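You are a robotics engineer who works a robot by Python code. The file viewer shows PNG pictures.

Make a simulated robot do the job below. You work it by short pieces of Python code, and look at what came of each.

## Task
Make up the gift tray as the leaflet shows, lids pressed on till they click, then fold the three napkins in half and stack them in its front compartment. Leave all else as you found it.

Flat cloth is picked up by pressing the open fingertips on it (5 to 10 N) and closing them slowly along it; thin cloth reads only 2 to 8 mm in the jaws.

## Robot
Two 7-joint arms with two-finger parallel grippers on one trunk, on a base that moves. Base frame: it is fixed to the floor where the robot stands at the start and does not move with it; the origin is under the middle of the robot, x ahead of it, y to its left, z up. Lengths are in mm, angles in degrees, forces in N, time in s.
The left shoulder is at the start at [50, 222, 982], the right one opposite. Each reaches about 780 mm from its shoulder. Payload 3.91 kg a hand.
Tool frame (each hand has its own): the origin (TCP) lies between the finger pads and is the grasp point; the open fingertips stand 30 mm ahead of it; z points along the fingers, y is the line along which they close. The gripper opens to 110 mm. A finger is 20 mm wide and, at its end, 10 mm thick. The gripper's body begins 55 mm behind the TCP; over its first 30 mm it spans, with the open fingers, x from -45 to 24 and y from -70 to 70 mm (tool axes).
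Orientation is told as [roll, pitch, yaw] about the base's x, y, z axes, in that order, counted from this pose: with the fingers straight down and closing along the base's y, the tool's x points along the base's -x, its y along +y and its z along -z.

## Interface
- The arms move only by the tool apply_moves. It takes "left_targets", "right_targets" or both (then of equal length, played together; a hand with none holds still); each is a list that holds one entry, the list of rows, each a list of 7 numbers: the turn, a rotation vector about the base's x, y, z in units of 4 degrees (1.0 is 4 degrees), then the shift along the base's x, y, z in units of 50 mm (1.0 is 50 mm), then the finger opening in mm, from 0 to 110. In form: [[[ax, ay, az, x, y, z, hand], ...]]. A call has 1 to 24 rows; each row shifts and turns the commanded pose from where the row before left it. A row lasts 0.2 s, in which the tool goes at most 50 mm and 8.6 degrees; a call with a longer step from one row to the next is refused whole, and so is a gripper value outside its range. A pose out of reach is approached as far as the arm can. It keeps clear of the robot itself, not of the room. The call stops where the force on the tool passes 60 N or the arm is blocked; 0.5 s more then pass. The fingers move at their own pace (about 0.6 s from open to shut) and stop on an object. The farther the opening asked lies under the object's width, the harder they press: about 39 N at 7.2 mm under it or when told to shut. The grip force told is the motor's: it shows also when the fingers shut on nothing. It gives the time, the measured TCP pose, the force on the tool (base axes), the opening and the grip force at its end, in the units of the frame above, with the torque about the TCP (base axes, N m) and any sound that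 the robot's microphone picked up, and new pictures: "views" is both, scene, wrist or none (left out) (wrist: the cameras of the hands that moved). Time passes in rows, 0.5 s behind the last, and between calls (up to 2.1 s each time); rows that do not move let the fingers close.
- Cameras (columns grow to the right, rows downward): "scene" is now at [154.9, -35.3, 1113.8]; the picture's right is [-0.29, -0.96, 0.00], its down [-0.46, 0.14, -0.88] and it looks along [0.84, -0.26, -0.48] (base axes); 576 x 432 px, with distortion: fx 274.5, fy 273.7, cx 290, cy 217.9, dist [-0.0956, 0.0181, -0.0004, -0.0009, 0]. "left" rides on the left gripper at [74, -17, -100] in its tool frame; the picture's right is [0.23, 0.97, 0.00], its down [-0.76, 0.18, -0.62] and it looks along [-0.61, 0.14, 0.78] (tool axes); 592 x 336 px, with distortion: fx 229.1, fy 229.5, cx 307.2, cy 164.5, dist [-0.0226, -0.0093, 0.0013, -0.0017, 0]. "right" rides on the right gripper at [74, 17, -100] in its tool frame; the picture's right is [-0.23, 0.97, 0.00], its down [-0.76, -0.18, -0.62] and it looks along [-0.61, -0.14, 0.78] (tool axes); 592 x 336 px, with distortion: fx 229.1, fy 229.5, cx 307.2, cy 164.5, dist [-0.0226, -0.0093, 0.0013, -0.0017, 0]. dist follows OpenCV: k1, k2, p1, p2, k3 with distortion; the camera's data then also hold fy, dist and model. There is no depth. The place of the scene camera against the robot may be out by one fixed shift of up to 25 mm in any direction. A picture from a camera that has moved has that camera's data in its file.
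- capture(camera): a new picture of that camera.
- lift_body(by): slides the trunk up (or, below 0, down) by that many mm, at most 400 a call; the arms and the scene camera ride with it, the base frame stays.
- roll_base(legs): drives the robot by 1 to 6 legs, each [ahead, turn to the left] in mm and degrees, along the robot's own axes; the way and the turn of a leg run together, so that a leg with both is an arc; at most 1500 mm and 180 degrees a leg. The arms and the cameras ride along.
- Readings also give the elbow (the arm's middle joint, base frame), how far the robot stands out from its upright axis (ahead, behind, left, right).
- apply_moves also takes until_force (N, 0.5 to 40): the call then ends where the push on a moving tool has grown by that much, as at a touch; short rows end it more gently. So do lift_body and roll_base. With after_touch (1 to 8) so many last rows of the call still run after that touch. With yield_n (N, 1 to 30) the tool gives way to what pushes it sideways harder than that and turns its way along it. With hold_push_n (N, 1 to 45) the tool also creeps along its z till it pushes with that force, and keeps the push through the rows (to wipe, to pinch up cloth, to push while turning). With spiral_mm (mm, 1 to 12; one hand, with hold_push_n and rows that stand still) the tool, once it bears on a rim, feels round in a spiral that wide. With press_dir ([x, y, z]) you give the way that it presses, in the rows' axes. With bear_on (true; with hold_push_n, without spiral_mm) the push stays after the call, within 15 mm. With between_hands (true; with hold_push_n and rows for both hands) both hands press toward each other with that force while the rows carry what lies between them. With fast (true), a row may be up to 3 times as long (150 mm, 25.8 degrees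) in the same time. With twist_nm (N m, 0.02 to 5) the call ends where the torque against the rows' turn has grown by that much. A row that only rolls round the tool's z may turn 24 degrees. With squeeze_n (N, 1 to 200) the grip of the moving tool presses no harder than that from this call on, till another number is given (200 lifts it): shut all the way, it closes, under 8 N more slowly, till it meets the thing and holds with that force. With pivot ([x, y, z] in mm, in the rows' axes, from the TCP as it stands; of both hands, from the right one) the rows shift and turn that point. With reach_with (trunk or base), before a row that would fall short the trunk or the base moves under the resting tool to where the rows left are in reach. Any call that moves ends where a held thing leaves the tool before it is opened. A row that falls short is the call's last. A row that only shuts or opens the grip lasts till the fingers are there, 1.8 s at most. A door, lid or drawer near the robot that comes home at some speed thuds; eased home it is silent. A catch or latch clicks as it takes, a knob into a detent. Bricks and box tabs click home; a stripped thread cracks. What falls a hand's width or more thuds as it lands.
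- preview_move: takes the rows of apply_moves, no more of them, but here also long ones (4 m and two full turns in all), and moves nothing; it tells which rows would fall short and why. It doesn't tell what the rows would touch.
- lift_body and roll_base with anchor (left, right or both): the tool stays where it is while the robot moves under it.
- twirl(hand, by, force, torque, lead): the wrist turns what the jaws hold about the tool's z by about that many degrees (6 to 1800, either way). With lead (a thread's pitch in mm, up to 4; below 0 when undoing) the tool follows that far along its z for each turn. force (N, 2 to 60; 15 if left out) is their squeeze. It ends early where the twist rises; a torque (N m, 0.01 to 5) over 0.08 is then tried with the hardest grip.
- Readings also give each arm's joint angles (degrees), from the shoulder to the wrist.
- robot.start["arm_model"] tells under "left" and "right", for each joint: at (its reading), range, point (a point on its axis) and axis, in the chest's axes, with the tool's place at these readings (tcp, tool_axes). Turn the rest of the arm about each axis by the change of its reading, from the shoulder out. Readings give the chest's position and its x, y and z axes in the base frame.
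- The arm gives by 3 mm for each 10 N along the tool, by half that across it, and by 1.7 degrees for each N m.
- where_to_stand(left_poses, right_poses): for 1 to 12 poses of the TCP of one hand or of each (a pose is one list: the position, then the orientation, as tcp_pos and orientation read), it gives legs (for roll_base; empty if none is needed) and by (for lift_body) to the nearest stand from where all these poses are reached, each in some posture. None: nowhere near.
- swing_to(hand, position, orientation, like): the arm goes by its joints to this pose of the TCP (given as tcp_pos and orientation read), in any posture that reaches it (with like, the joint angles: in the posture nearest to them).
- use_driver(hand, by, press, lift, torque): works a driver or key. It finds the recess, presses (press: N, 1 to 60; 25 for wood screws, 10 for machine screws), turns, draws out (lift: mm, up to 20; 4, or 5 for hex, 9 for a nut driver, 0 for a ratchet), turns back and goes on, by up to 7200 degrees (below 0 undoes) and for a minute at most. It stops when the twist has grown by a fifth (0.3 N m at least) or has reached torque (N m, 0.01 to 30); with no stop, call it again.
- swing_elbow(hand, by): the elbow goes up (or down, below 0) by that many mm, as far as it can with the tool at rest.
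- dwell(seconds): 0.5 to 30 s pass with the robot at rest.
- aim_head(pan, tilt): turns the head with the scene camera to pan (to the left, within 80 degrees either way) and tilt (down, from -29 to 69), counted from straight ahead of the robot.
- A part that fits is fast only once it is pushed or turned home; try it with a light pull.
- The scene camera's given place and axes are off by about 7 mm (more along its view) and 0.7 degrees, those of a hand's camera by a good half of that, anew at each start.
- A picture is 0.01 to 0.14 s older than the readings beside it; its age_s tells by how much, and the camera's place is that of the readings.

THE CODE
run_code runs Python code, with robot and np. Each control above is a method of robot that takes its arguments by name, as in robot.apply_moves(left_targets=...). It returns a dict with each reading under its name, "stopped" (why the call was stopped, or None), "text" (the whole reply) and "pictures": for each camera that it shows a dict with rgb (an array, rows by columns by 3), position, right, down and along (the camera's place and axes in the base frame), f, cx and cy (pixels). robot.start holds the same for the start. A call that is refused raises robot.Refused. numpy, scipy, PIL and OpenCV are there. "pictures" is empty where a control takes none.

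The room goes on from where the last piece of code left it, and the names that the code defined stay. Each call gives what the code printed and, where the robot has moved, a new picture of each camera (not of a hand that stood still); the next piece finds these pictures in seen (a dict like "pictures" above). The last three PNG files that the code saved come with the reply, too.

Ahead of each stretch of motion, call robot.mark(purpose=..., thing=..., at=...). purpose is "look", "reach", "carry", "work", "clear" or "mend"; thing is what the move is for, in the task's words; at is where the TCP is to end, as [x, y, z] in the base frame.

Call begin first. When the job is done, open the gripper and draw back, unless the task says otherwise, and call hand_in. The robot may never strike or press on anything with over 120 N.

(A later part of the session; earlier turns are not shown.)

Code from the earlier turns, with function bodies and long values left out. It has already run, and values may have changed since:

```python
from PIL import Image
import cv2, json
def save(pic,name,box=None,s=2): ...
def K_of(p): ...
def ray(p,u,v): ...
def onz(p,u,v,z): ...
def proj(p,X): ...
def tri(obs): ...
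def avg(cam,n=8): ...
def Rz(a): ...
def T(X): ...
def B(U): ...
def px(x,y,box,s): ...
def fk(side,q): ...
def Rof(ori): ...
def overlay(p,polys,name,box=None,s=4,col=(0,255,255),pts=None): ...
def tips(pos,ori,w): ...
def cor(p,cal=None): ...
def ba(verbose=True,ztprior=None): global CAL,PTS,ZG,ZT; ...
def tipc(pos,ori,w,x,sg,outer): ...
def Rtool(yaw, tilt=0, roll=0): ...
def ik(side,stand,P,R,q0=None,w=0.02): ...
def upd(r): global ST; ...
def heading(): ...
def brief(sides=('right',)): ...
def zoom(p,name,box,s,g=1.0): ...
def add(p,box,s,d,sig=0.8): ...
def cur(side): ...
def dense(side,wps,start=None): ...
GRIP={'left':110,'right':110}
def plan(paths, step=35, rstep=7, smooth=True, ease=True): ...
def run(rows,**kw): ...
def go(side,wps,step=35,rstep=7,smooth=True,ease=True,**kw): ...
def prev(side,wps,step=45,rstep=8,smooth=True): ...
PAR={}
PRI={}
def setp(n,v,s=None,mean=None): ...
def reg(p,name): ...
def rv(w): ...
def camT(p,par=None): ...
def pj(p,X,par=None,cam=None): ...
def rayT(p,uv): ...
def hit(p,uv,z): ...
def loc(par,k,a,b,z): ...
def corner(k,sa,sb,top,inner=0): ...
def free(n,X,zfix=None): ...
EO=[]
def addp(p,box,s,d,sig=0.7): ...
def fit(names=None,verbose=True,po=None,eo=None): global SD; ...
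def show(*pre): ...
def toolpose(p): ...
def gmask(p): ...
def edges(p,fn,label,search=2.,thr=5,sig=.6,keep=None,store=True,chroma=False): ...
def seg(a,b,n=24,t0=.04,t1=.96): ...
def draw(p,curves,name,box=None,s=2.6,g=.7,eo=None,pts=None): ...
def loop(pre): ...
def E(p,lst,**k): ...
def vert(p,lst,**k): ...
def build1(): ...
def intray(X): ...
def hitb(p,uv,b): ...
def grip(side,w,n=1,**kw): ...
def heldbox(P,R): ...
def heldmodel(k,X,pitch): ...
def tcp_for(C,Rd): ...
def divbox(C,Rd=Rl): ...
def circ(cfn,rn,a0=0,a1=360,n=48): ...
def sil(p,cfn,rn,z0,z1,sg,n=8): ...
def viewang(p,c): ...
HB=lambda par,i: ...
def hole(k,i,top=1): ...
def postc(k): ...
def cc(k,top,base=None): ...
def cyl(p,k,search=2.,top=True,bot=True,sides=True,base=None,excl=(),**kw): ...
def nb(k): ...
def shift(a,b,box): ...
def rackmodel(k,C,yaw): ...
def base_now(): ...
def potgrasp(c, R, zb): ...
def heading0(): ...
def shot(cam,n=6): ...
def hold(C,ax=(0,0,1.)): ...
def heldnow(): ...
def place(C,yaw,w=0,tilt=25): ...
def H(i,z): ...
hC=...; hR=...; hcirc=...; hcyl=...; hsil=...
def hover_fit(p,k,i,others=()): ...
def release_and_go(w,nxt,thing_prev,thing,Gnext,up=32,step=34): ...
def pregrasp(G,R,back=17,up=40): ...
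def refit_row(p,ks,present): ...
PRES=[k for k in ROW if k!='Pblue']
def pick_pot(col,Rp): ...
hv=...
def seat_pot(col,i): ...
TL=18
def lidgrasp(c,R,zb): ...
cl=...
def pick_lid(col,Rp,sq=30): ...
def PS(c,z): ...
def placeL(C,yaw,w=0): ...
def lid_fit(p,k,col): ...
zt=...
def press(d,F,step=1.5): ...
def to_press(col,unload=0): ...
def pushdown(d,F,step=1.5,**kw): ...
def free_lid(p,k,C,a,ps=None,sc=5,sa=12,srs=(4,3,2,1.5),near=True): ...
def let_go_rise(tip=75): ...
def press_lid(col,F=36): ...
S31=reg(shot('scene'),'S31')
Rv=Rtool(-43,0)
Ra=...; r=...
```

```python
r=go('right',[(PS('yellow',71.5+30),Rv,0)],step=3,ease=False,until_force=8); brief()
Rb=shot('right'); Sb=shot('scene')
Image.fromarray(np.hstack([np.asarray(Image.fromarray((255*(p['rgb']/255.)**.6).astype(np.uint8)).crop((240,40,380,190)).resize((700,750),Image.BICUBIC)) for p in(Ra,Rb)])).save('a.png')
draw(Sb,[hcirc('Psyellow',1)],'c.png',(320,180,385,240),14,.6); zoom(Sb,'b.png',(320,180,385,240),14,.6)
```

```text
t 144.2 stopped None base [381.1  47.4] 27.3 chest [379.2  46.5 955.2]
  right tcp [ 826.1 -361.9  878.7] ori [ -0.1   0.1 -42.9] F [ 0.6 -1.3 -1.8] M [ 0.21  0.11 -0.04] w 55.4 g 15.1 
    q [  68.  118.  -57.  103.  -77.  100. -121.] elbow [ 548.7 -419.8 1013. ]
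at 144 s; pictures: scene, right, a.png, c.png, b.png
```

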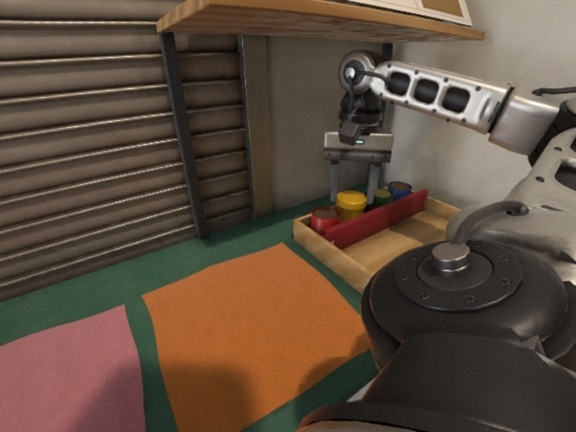

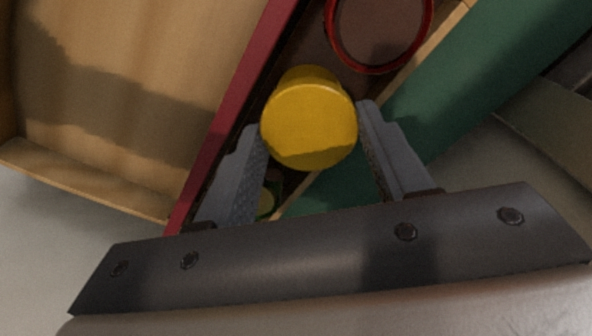

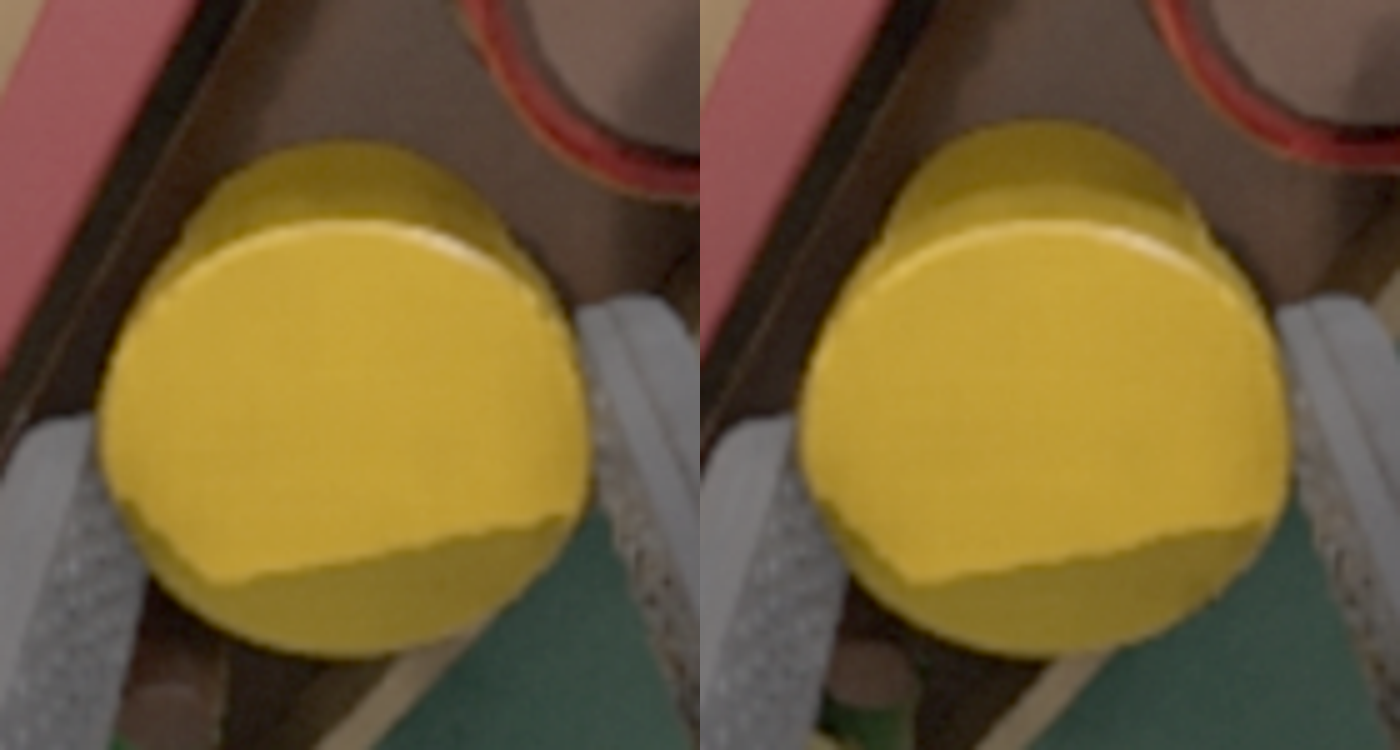

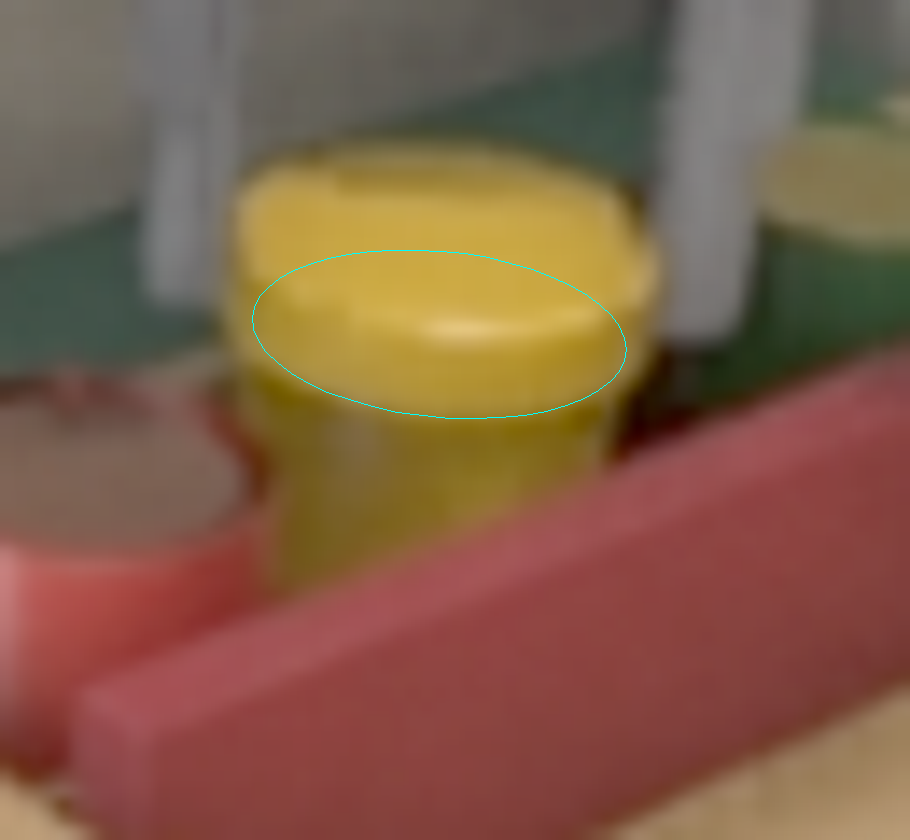

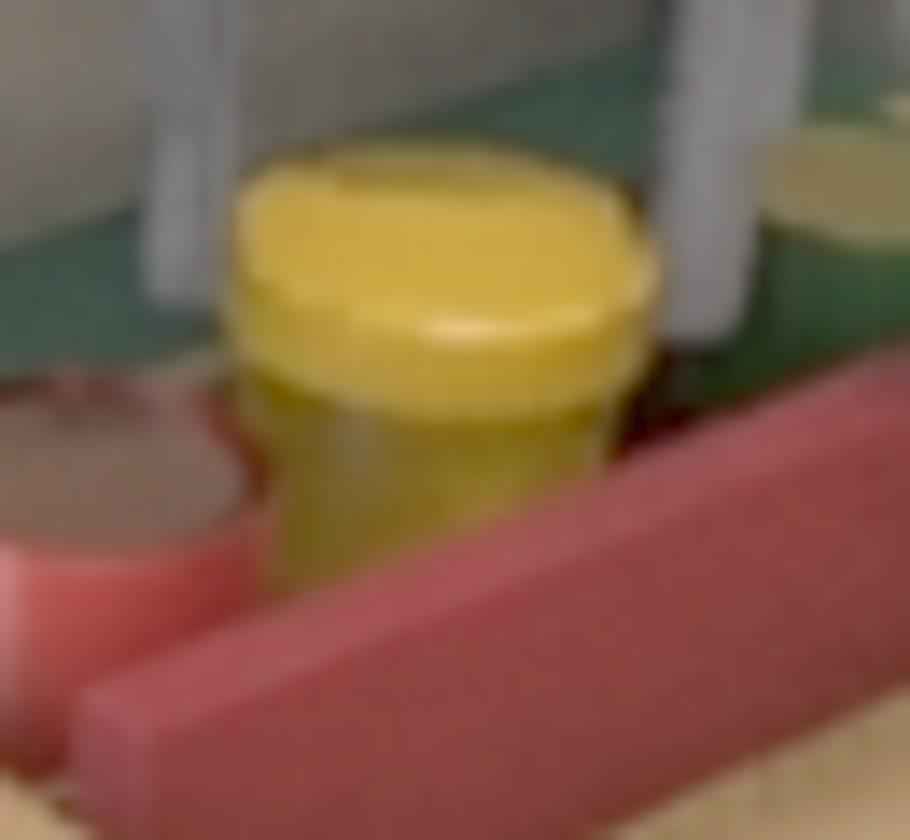

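```python
r=go('right',[(PS('yellow',75+30),Rv,0)],step=3,ease=False,until_force=8); brief()
Rb=shot('right'); Sb=shot('scene')
zoom(Rb,'a.png',(250,40,370,180),7,.6)
draw(Sb,[hcirc('Psyellow',1)],'c.png',(320,180,385,240),14,.6); zoom(Sb,'b.png',(320,180,385,240),14,.6)
```

```text
t 145.1 stopped None base [381.1  47.4] 27.3 chest [379.2  46.5 955.2]
  right tcp [ 825.2 -363.1  883.6] ori [ -0.1   0.1 -43. ] F [ 0.  -0.8 -1.8] M [ 0.15  0.   -0.02] w 55.4 g 15.8 
    q [  68.  118.  -56.  102.  -77.  101. -122.] elbow [ 548.7 -419.8 1014. ]
at 145 s; pictures: scene, right, a.png, c.png, b.png
```

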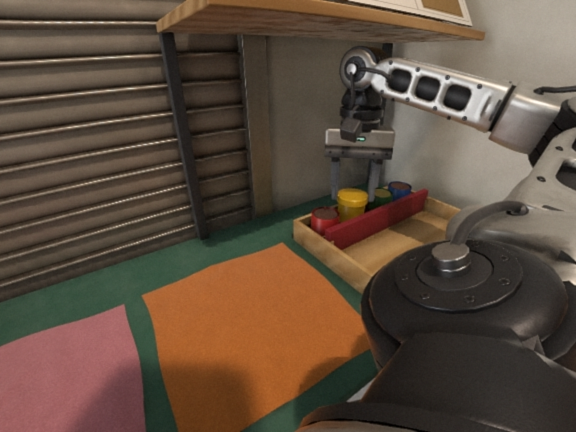

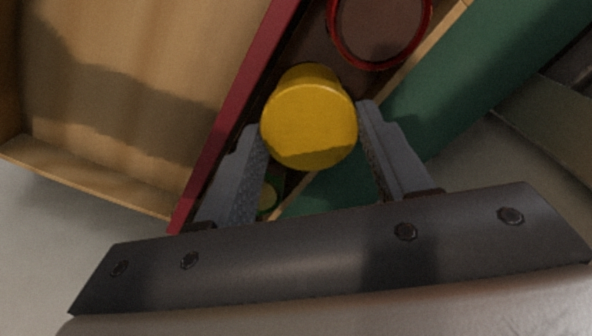

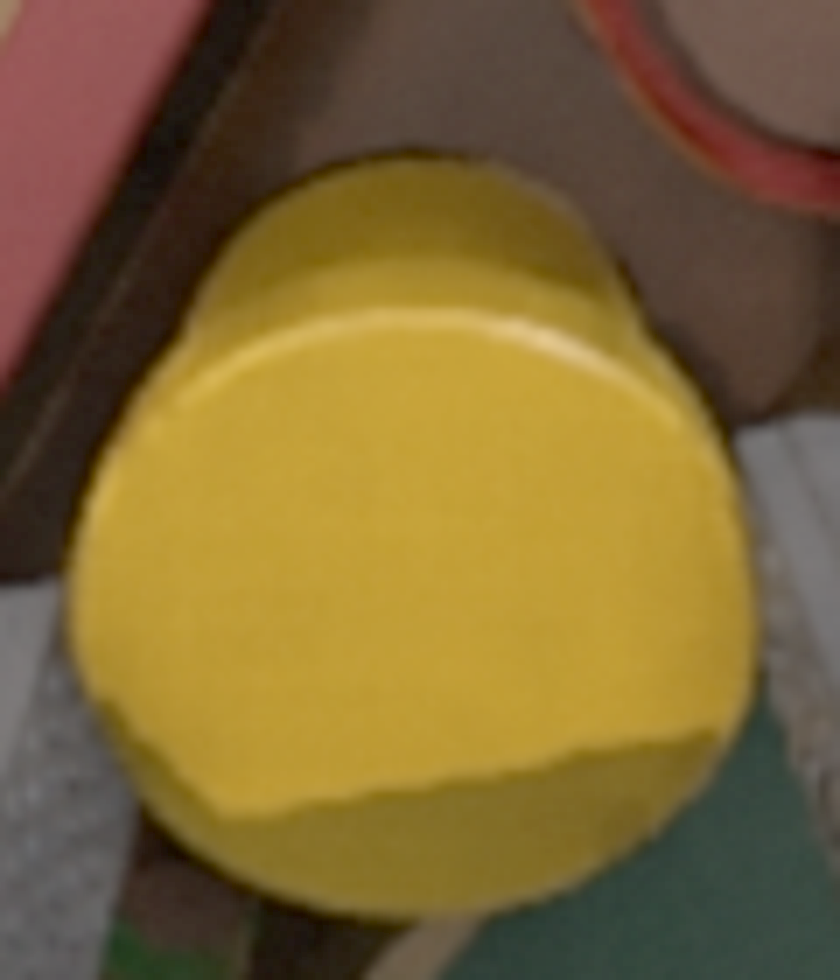

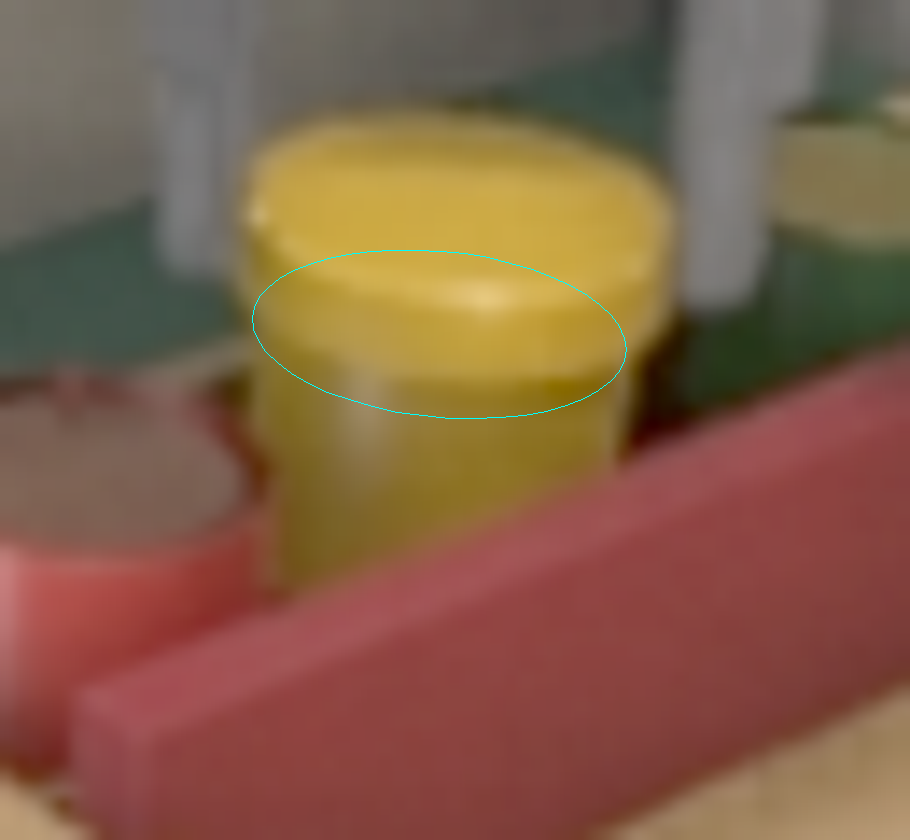

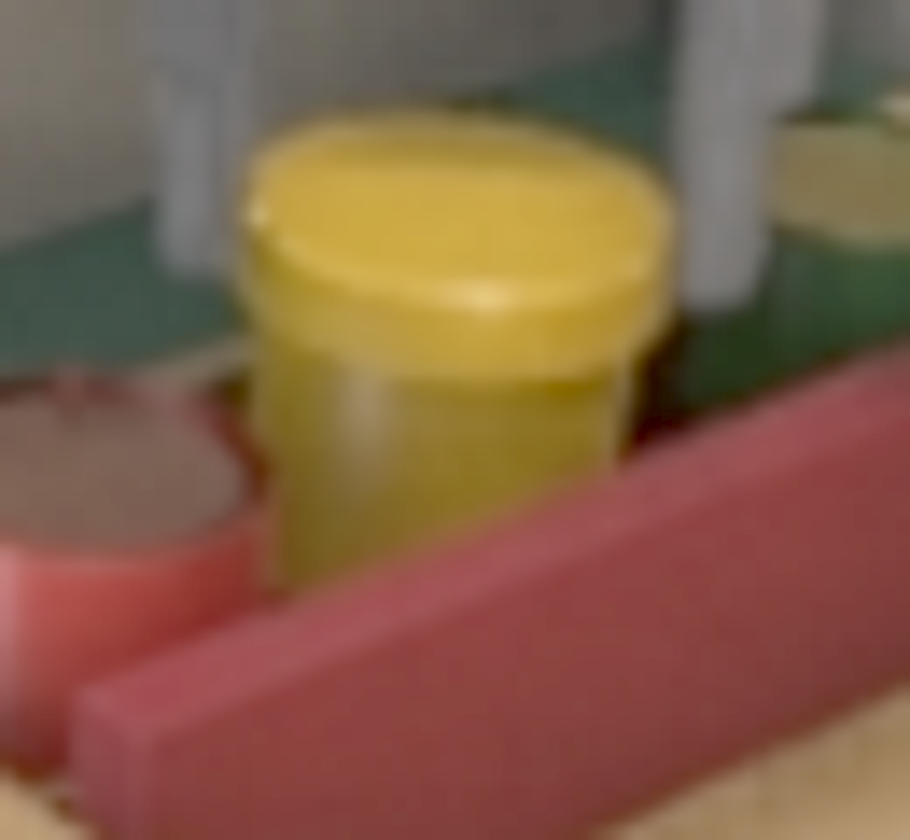

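```python
robot.mark(purpose="carry",thing="yellow pot",at=B([825.4,-362.4,868.5]).tolist())
r=go('right',[((825.4,-362.4,882.5),Rv,0),((825.4,-362.4,866.5),Rv,0)],step=2.5,ease=False,smooth=False,until_force=5); brief()
```

```text
t 147.2 stopped stopped in row 7 (right hand): the force on the tool changed by as much as was asked; the commanded pose now lies on the row's line, as far along as the tool got base [381.1  47.4] 27.3 chest [379.2  46.6 955.1]
  right tcp [ 825.2 -362.5  868.5] ori [  0.5  -0.4 -43. ] F [ 0.4 -0.6  1.9] M [0.14 0.17 0.14] w 55.4 g 15.1 
    q [  68.  119.  -60.  104.  -77.   98. -122.] elbow [ 543.6 -420.4 1013. ]
at 147 s; pictures: scene, right
```

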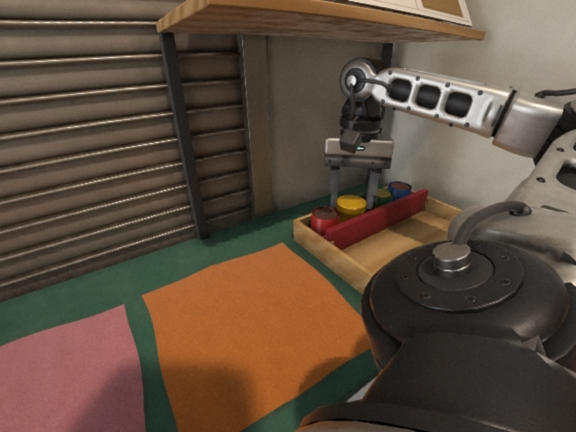

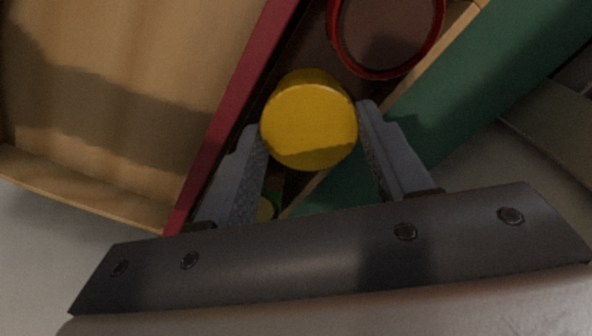

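```python
def leave_to(nxt,prevthing,thing,G,w=None,tip=76,step=34):
    P,R=cur('right'); tipz=(P+30*R[:,2])[2]-zt; w=GRIP['right'] if w is None else w
    up=max(tip-tipz,1)
    robot.mark(purpose="clear",thing=prevthing,at=B(P+[0,0,up]).tolist())
    if w!=GRIP['right']: grip('right',w,squeeze_n=200)
    r=go('right',[(P+[0,0,up],R,w)],step=9,ease=False)
    t=prev('right',nxt)['text']
    if t!='every row is in reach': print(t); return None
    robot.mark(purpose="reach",thing=thing,at=B(G).tolist())
    r=go('right',nxt,step=step); brief(); return r
def tipat(u,v,tz,yaw,tilt,w):
    R=Rtool(yaw,tilt); return (np.array([u,v,zt+tz])-30*R[:,2],R,w)
Rp=Rtool(24,TL); G=lidgrasp(np.array([PAR['Dredu'],PAR['Dredv']]),Rp,zt); A=pregrasp(G,Rp,12,36)
r=leave_to([tipat(850,-230,79,-33,12,66),tipat(885,50,70,-2,TL,74),(A,Rp,74)],"yellow lid","red lid",G,w=61)
if r is not None and not r['stopped']:
    R32=reg(shot('right'),'R32'); old=(PAR['Dredu'],PAR['Dredv']); refit_row(R32,['Dred','Dblue'],PRES); zt=PAR['zt']
    draw(R32,cl,'a.png',(200,0,500,180),4)
    if np.hypot(PAR['Dredu']-old[0],PAR['Dredv']-old[1])<1.5: ok=pick_lid('red',Rp,20)
```

```text
t 153.3 stopped None base [381.1  47.3] 27.3 chest [379.2  46.5 955.4]
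  right tcp [913.6 292.8 847.1] ori [ -0.3 -17.6  24.1] F [ 0.7 -1.5  1.4] M [0.3  0.1  0.25] w 73.4 g 0.1 
    q [  96.    7.  -84.   61. -103.   89. -124.] elbow [797.5  -8.2 987. ]
{'Dred': (np.float64(932.1), np.float64(300.8)), 'Dblue': (np.float64(932.2), np.float64(431.3))}
t 156.3 stopped None base [381.1  47.4] 27.3 chest [379.   46.4 955.5]
  right tcp [924.9 297.6 812.1] ori [  0.4 -18.2  23.9] F [ 0.8 -1.   3.8] M [-0.05  0.14  0.17] w 56.1 g 18.1 
    q [  92.    7.  -86.   59. -105.   84. -125.] elbow [797.6  -5.  969. ]
  >> left_mean force: [1.82, 0.12, 0.39]
  >> right_mean force: [0.13, -0.8, 3.49]
lateral -0.2 tip low 2.39
at 156 s; pictures: scene, right, a.png
```

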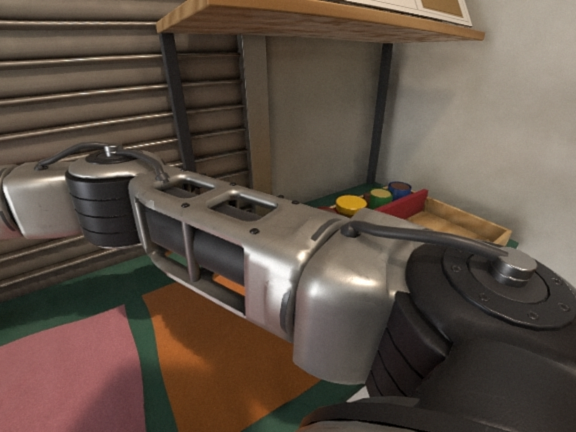

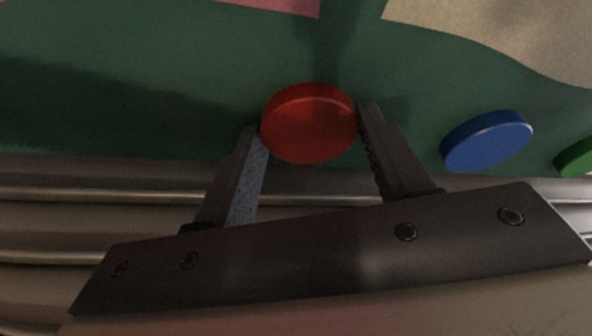

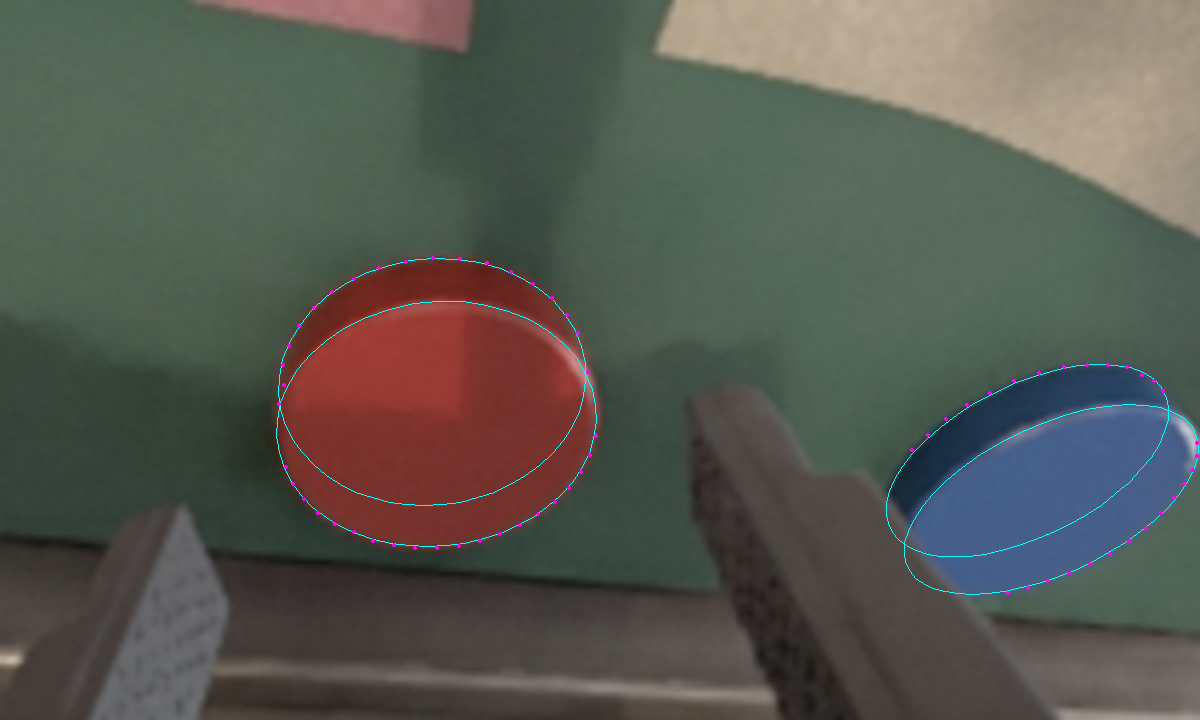

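```python
def lid_fit(p,k,col):
    C,a=heldnow(); hcyl(k,C,a,sc=.7,sa=1.0); PRI[k+'z']=(C[2],.5); va=viewang(p,C); pk='Ps'+col
    n0=len(EO)
    for it in range(2):
        del EO[n0:]
        edges(p,hcirc(k,0,va-70,va+70,20),k+'bot',search=1.5,thr=1.5); edges(p,hcirc(k,1,va+115,va+245,16),k+'top',search=1.5,thr=1.5)
        hull=cv2.convexHull(pj(p,np.r_[hcirc(k,0)(PAR),hcirc(k,1)(PAR)]).astype(np.float32))
        keep=lambda x,y:cv2.pointPolygonTest(hull,(float(x),float(y)),True)<-2.5
        for sg in(1,-1): edges(p,hsil(p,pk,sg,.45,.9,10),pk+'sil',search=1.5,thr=1.5,keep=keep)
        fit([n for n in PAR if n.startswith((k,pk,p['name']+'_'))],verbose=False)
    Cn=hC(PAR,k); an=hR(PAR,k)[:,2]; print('moved by fit',np.round(Cn-C,2),'tilt',round(PAR[k+'a'],2),round(PAR[k+'b'],2),'off pot',np.round(Cn-PS(col,0),2))
    hold(Cn,an)
    draw(p,[hcirc(k,0),hcirc(k,1),hcirc(pk,1)]+[hsil(p,pk,s,.3,1) for s in(1,-1)]+hv[4:],'a.png',(180,0,460,200),4)
    return np.linalg.norm((Cn-C)[:2])<1.2 and abs(PAR[k+'a'])<2 and abs(PAR[k+'b'])<2
if ok:
    robot.mark(purpose="carry",thing="red lid",at=B(placeL(PS('red',56),-43)[0]).tolist())
    wp=[placeL([928,296,zt+20],24),placeL([905,200,zt+55],14),placeL([865,-170,zt+73],-30),placeL(PS('red',73)+[6,14,0],-43),placeL(PS('red',69),-43)]
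    t=prev('right',wp)['text']; print(t)
    if t=='every row is in reach':
        r=go('right',wp,step=30); brief()
        R33=reg(shot('right'),'R33'); ok=lid_fit(R33,'Dh33','red'); print(ok)
```

```text
every row is in reach
t 161.1 stopped None base [381.1  47.4] 27.3 chest [379.2  46.6 955.8]
  right tcp [ 819.  -293.6  880.3] ori [  0.  -18.1 -43. ] F [ 0.5  0.1 -1.6] M [0.12 0.14 0.17] w 56.1 g 17.5 
    q [  91.  113.  -67.  127.  -94.  107. -100.] elbow [ 564.4 -423.3  962. ]
moved by fit [-0.  -0.2  0.1] tilt 0.43 0.28 off pot [ 0.  -1.2 68.2]
True
at 161 s; pictures: scene, right, a.png
```

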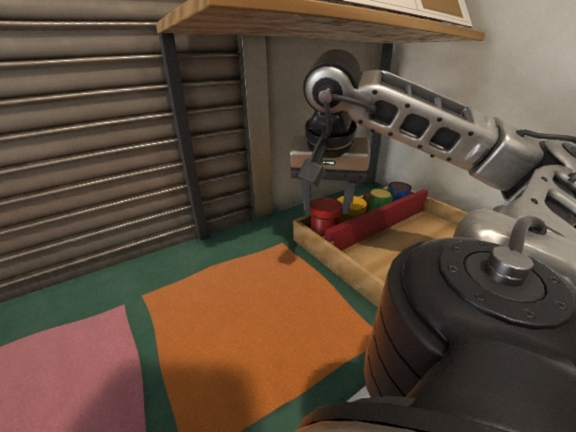

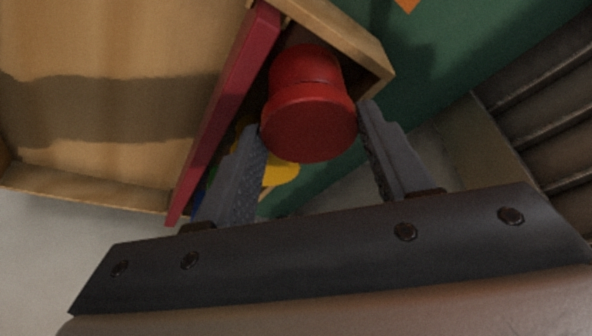

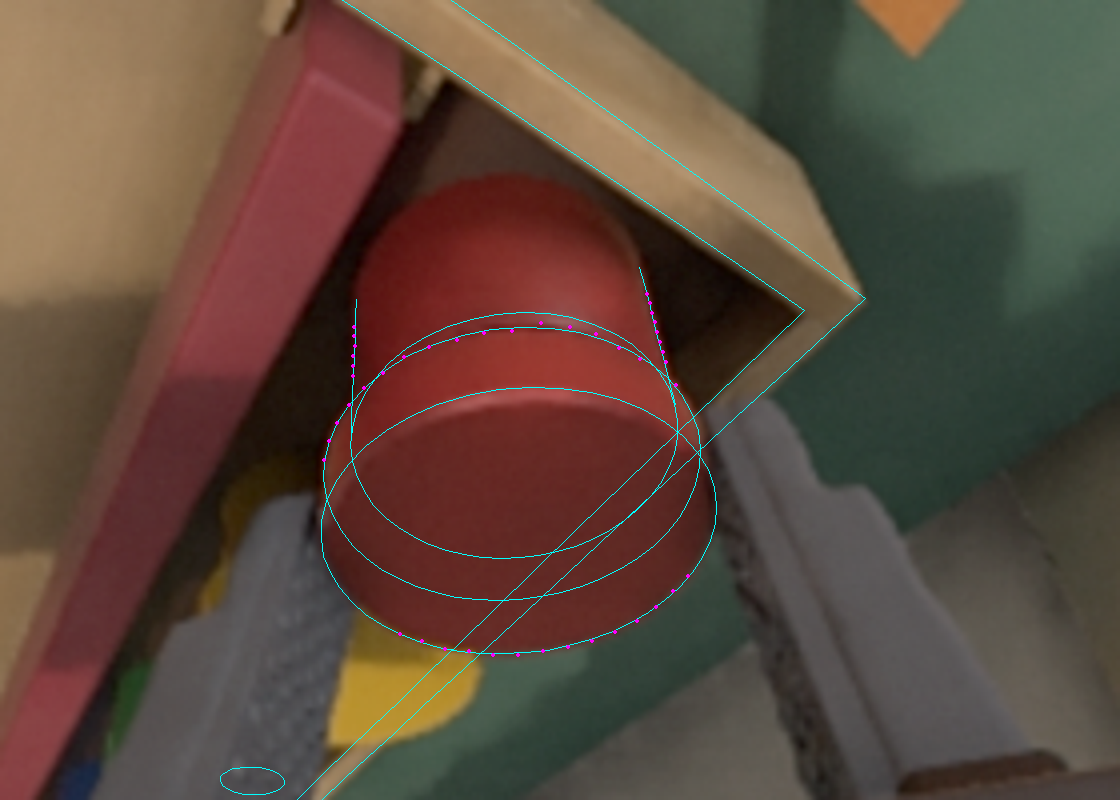

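```python
def set_and_press(col):
    robot.mark(purpose="carry",thing=col+" lid",at=B(placeL(PS(col,56),-43)[0]).tolist())
    r=go('right',[placeL(PS(col,64),-43),placeL(PS(col,52),-43)],step=2.5,rstep=1,until_force=6,ease=False,smooth=False); brief()
    C,a=heldnow(); print('set',C-PS(col,0),np.degrees(a[:2]))
    if not 54.5<C[2]-zt<57.5: return False
    robot.mark(purpose="work",thing=col+" lid",at=B(PS(col,68+30)).tolist())
    grip('right',61,squeeze_n=200); P,R=cur('right'); tipz=(P+30*R[:,2])[2]-zt
    r=go('right',[(P+[0,0,76-tipz],R,61)],step=9,ease=False)
    wp=[(PS(col,73+30),Rtool(-43,0),20)]
    t=prev('right',wp)['text']
    if t!='every row is in reach': print(t); return False
    r=go('right',wp,step=10,rstep=6,ease=False)
    if r['stopped'] or ST['right_grasp_force']>3: brief(); return False
    r=pushdown(26,36,2)
    return 'snap' in r['text']
ok=set_and_press('red'); print(ok)
S34=reg(shot('scene'),'S34'); zoom(S34,'c.png',(295,170,425,245),10,.7)
```

```text
t 163.1 stopped stopped in row 7 (right hand): the force on the tool changed by as much as was asked; the commanded pose now lies on the row's line, as far along as the tool got base [381.1  47.4] 27.3 chest [379.2  46.6 955. ]
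  right tcp [ 818.9 -292.3  867.9] ori [  0.6 -18.5 -43.2] F [ 0.9 -0.6  1.3] M [0.08 0.14 0.19] w 56.1 g 17.8 
    q [ 82. 116. -64. 128. -94. 100. -99.] elbow [ 551.1 -424.3  981. ]
set [ 0.3  0.2 55.9] [-0.2  0.1]
t 168.5 stopped stopped in row 11 (right hand): the force on the tool changed by as much as was asked; the commanded pose now lies on the row's line, as far along as the tool got base [381.1  47.4] 27.3 chest [379.2  46.7 955. ]
  right tcp [ 825.8 -297.8  877.4] ori [  0.2  -0.4 -43.3] F [ 1.3 -0.7  4.8] M [0.02 0.15 0.06] w 20.1 g 0.1 
    q [  69.  114.  -54.  112.  -76.  101. -107.] elbow [ 570.2 -418.4 1004. ]
  >> heard: snap
['heard: snap', "stopped in row 11 (right hand): the force on the tool changed by as much as was asked; the commanded pose now lies on the row's line, as far along as the tool got"]
tips over table 69.31
True
at 168 s; pictures: scene, right, c.png
```

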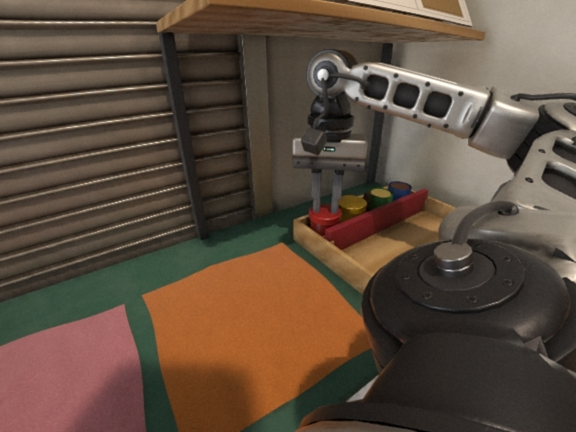

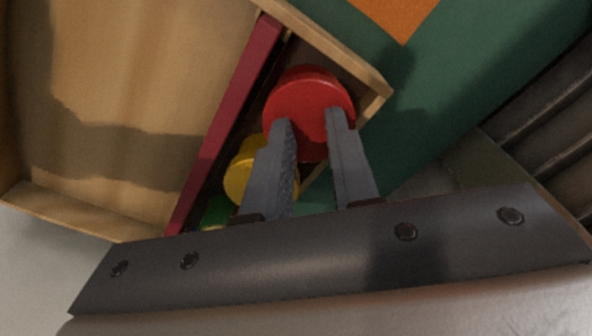

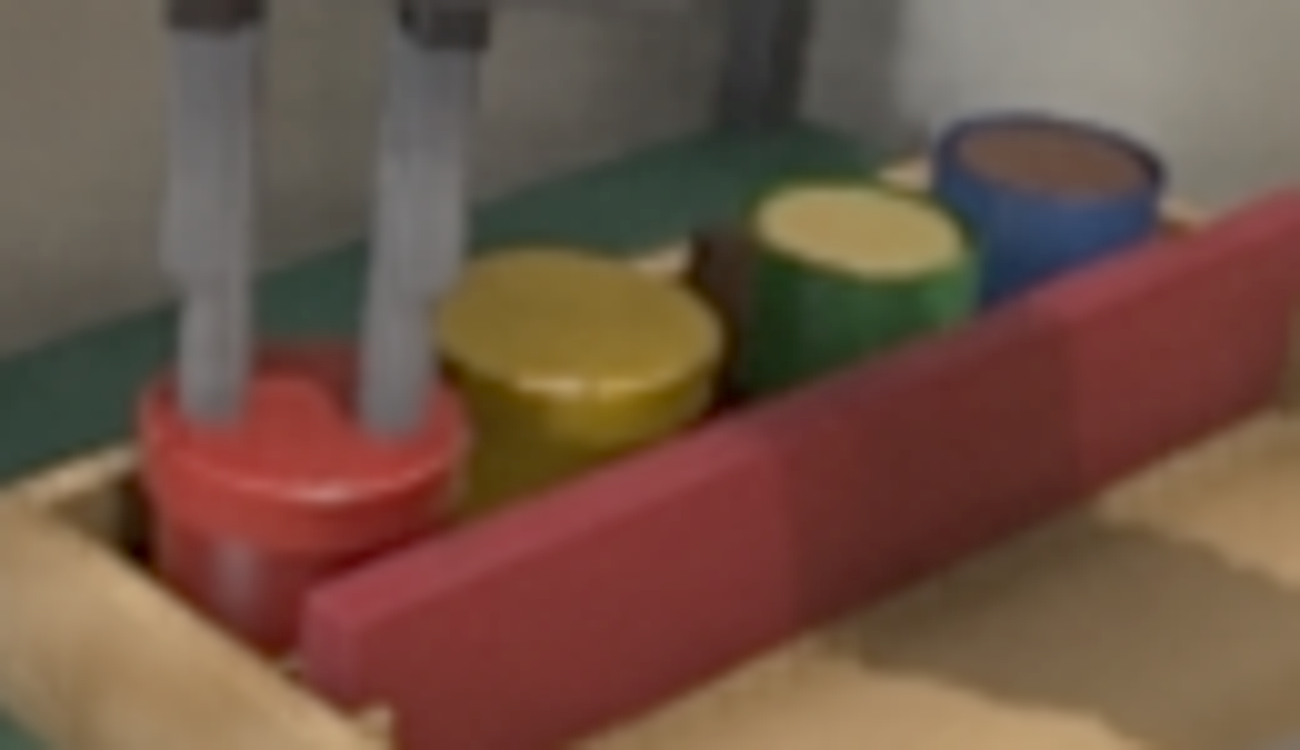

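```python
Rp=Rtool(34,TL); G=lidgrasp(np.array([PAR['Dblueu'],PAR['Dbluev']]),Rp,zt+.6); A=pregrasp(G,Rp,12,36)
r=leave_to([tipat(850,-190,79,-32,12,40),tipat(895,130,66,6,TL,74)],"red lid","blue lid",G)
if r is not None and not r['stopped']:
    r=upd(robot.roll_base(legs=[[0,18]])); brief()
    t=prev('right',[(A,Rp,74),(G,Rp,74)])['text']; print(t)
    if t=='every row is in reach':
        r=go('right',[(A,Rp,74)],step=34); brief()
        R35=reg(shot('right'),'R35'); old=(PAR['Dblueu'],PAR['Dbluev']); refit_row(R35,['Dblue','Dgreen'],PRES); zt=PAR['zt']
        draw(R35,cl,'a.png',(200,0,500,180),4)
        def lidgrasp(c,R,zb):
            z=R[:,2]; hdir=np.r_[z[:2]/np.linalg.norm(z[:2]),0]
            return np.r_[c[:2],zb+5.4]+hdir*1.3-30*z
        ok=False
        if np.hypot(PAR['Dblueu']-old[0],PAR['Dbluev']-old[1])<1.5: ok=pick_lid('blue',Rp,20)
```

```text
t 172.5 stopped None base [381.1  47.4] 27.3 chest [379.2  46.5 956.3]
  right tcp [886.1 129.2 872.4] ori [  0.  -18.    6.2] F [-0.3 -1.7 -0.2] M [ 0.25 -0.03  0.1 ] w 75.1 g 0.1 
    q [  97.   37.  -80.  101. -100.  101.  -97.] elbow [ 820.2 -158.3  989. ]
t 174.1 stopped None base [383.2  44.4] 45.0 chest [379.1  46.6 956.3]
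  right tcp [836.5 280.3 872.4] ori [  0.1 -18.   23.9] F [ 0.2 -1.1  0.2] M [0.18 0.05 0.08] w 75.1 g 0.1 
    q [  97.   37.  -80.  101. -100.  101.  -97.] elbow [862.2 -14.2 989. ]
every row is in reach
t 175.8 stopped None base [383.2  44.4] 45.0 chest [379.2  46.5 956.3]
  right tcp [915.8 419.6 847.3] ori [  0.2 -17.9  33.8] F [ 0.2 -2.   1.1] M [0.08 0.08 0.15] w 75.1 g 0.1 
    q [  95.   11.  -83.   47. -105.   87. -133.] elbow [806.2 108.6 984. ]
{'Dblue': (np.float64(932.2), np.float64(431.3)), 'Dgreen': (np.float64(931.7), np.float64(560.3))}
t 178.8 stopped None base [383.2  44.4] 45.0 chest [379.2  46.6 956.3]
  right tcp [925.1 428.1 812.1] ori [ -0.3 -18.2  34. ] F [ 0.6 -1.6  1.3] M [0.22 0.24 0.14] w 55.8 g 18.7 
    q [  92.    9.  -85.   42. -106.   82. -135.] elbow [799.1 118.  968. ]
  >> left_mean force: [0.55, -0.01, 0.39]
  >> right_mean force: [0.04, -1.79, 1.38]
lateral -1.14 tip low 2.42
at 179 s; pictures: scene, right, left, a.png
```

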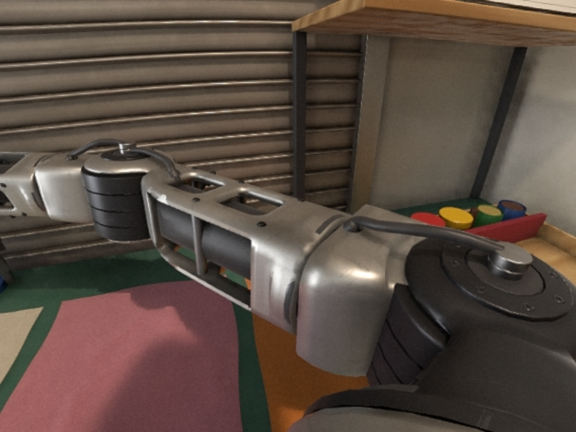

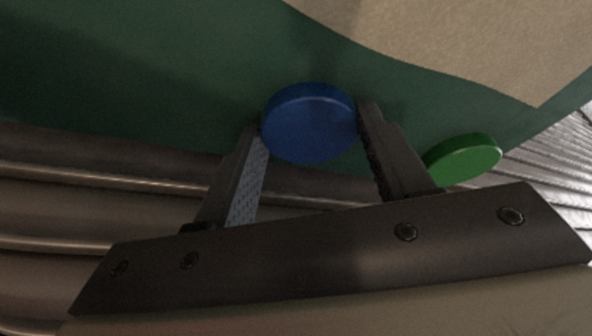

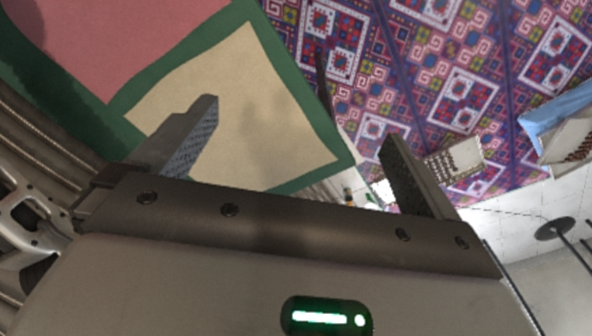

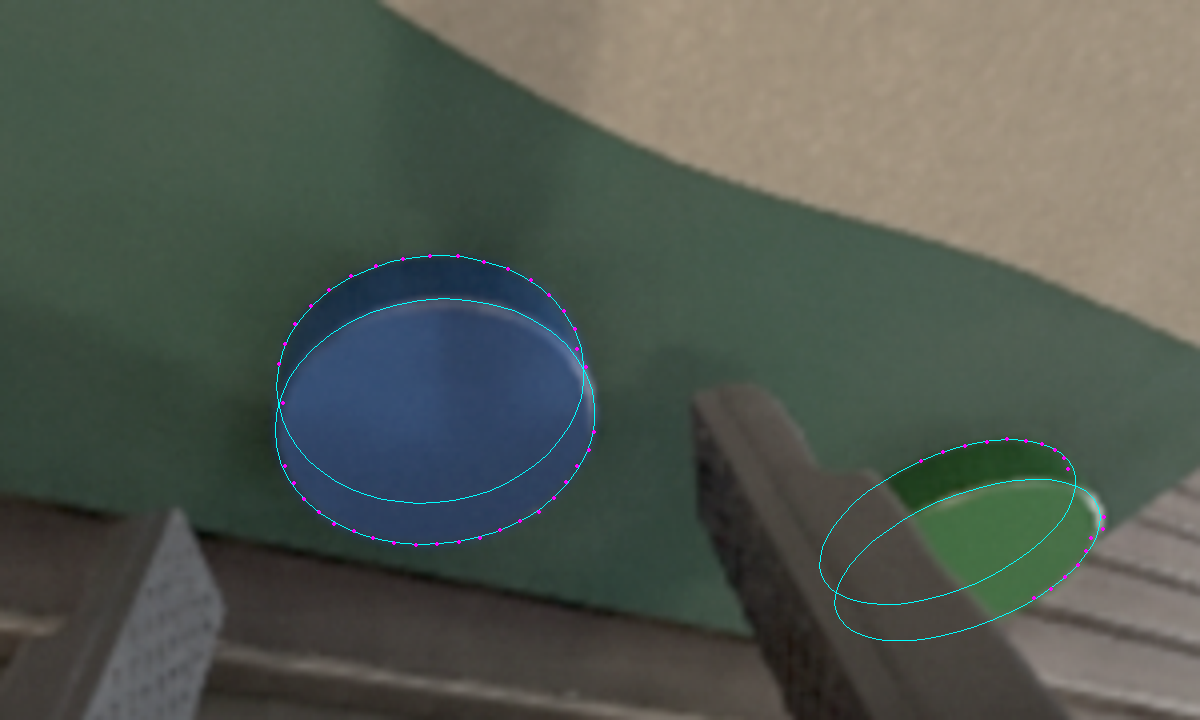

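```python
if ok:
    robot.mark(purpose="carry",thing="blue lid",at=B(placeL(PS('blue',56),-43)[0]).tolist())
    wp=[placeL([926,425,zt+20],34),placeL([895,350,zt+50],27),placeL([868,170,zt+66],10)]
    r=go('right',wp,step=30); brief()
    r=upd(robot.roll_base(legs=[[0,-18]])); brief()
    wp=[placeL([882,-250,zt+72],-30),placeL([876,-440,zt+73],-41),placeL(PS('blue',73)+[12,8,0],-43),placeL(PS('blue',69),-43)]
    t=prev('right',wp)['text']; print(t)
    if t=='every row is in reach' and not r['stopped']:
        r=go('right',wp,step=30); brief()
        R36=reg(shot('right'),'R36'); ok=lid_fit(R36,'Dh36','blue'); print(ok)
```

```text
t 181.4 stopped None base [383.2  44.4] 45.0 chest [379.2  46.6 956.3]
  right tcp [859.9 167.6 877.8] ori [ -0.1 -18.2  10.5] F [1.1 0.5 0.3] M [-0.12  0.31 -0.04] w 55.8 g 19.0 
    q [ 98.  56. -78. 117. -97. 106. -88.] elbow [ 866.3 -114.6  984. ]
t 183.0 stopped None base [382.4  45.1] 27.3 chest [379.2  46.6 956.3]
  right tcp [874.6  13.6 877.7] ori [ -0.2 -18.2  -7.9] F [ 1.3 -0.7 -0.7] M [0.13 0.24 0.14] w 55.8 g 18.6 
    q [ 98.  56. -78. 116. -97. 106. -88.] elbow [ 792.9 -255.8  985.1]
every row is in reach
t 187.3 stopped None base [382.4  45.1] 27.3 chest [379.3  46.6 956.3]
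  right tcp [ 820.1 -507.3  881.4] ori [ -0.3 -18.5 -42.8] F [ 0.9 -0.  -1. ] M [0.11 0.18 0.08] w 55.8 g 18.6 
    q [  96.  123.  -72.   93. -104.   99. -145.] elbow [ 514.1 -426.4  947. ]
moved by fit [0.2 0.3 0.1] tilt -0.07 0.07 off pot [ 1.1 -0.1 69.4]
True
at 187 s; pictures: scene, right, left, a.png
```

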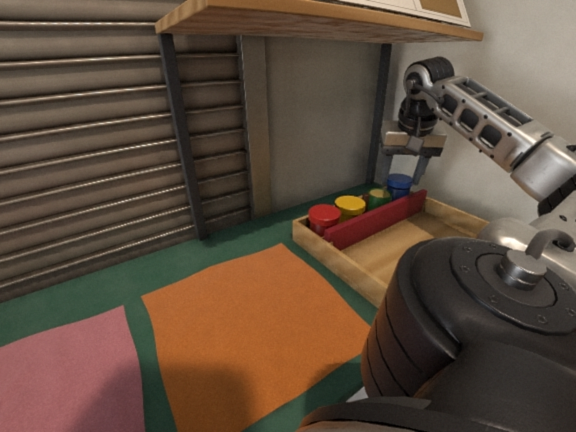

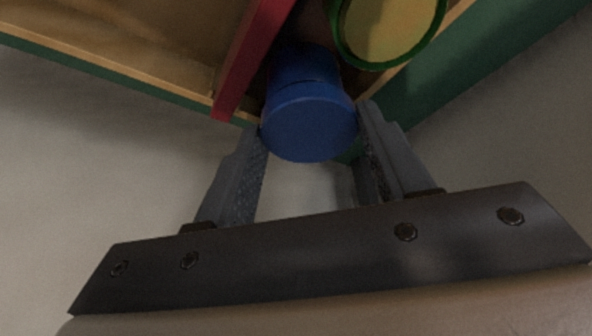

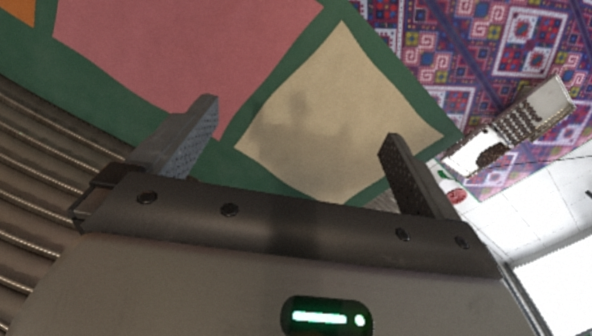

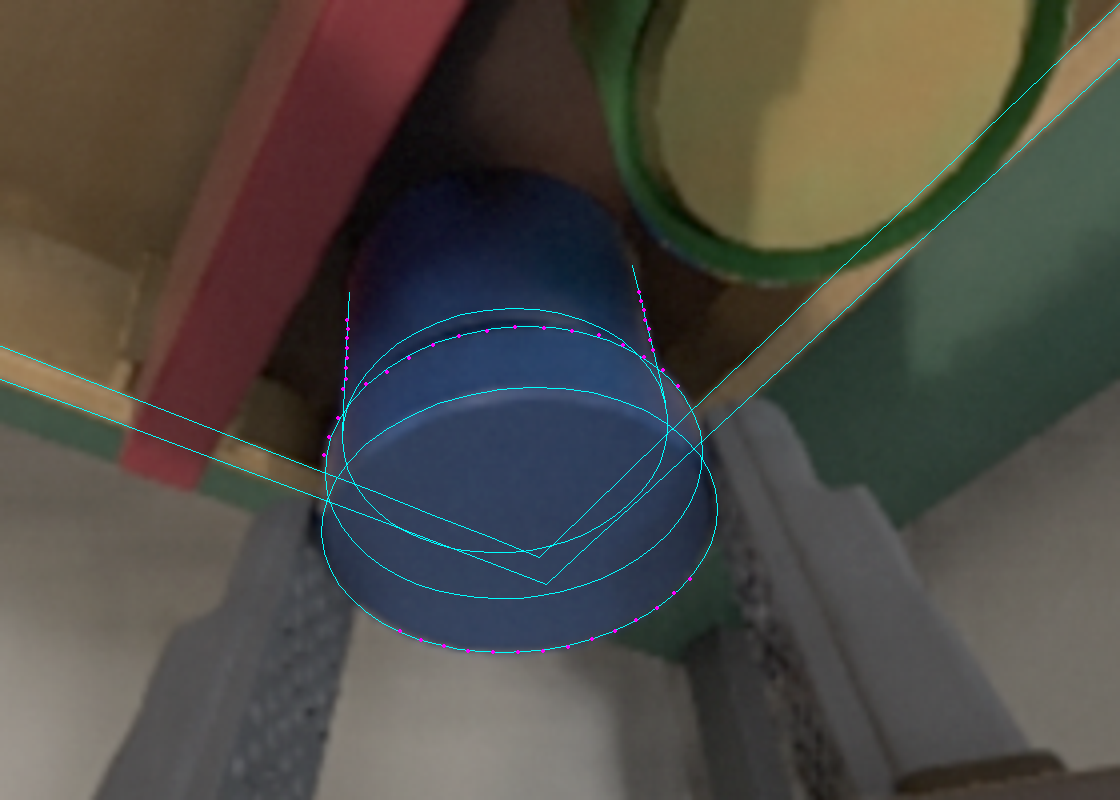

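```python
ok=set_and_press('blue'); print(ok)
S37=reg(shot('scene'),'S37'); zoom(S37,'c.png',(295,160,435,245),10,.7)
```

```text
t 189.6 stopped stopped in row 8 (right hand): the force on the tool changed by as much as was asked; the commanded pose now lies on the row's line, as far along as the tool got base [382.4  45.1] 27.3 chest [379.2  46.6 956.3]
  right tcp [ 818.1 -507.2  867.9] ori [ -0.3 -18.3 -43. ] F [ 0.9 -1.7  0.1] M [0.38 0.17 0.14] w 55.8 g 18.1 
    q [  96.  124.  -74.   94. -104.   96. -144.] elbow [ 508.7 -426.   946. ]
set [-0.9  0.1 55.9] [ 0.1 -0.1]
t 194.9 stopped stopped in row 11 (right hand): the force on the tool changed by as much as was asked; the commanded pose now lies on the row's line, as far along as the tool got base [382.4  45.1] 27.3 chest [379.  47. 956.]
  right tcp [ 825.1 -512.6  877.4] ori [  0.4  -0.4 -43. ] F [ 1.3 -0.7  7.9] M [0.15 0.17 0.06] w 19.7 g 0.0 
    q [  68.  117.  -62.   71.  -83.  101. -152.] elbow [ 556.2 -420.6 1008. ]
  >> heard: snap
['heard: snap', "stopped in row 11 (right hand): the force on the tool changed by as much as was asked; the commanded pose now lies on the row's line, as far along as the tool got"]
tips over table 69.34
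True
at 195 s; pictures: scene, right, c.png
```

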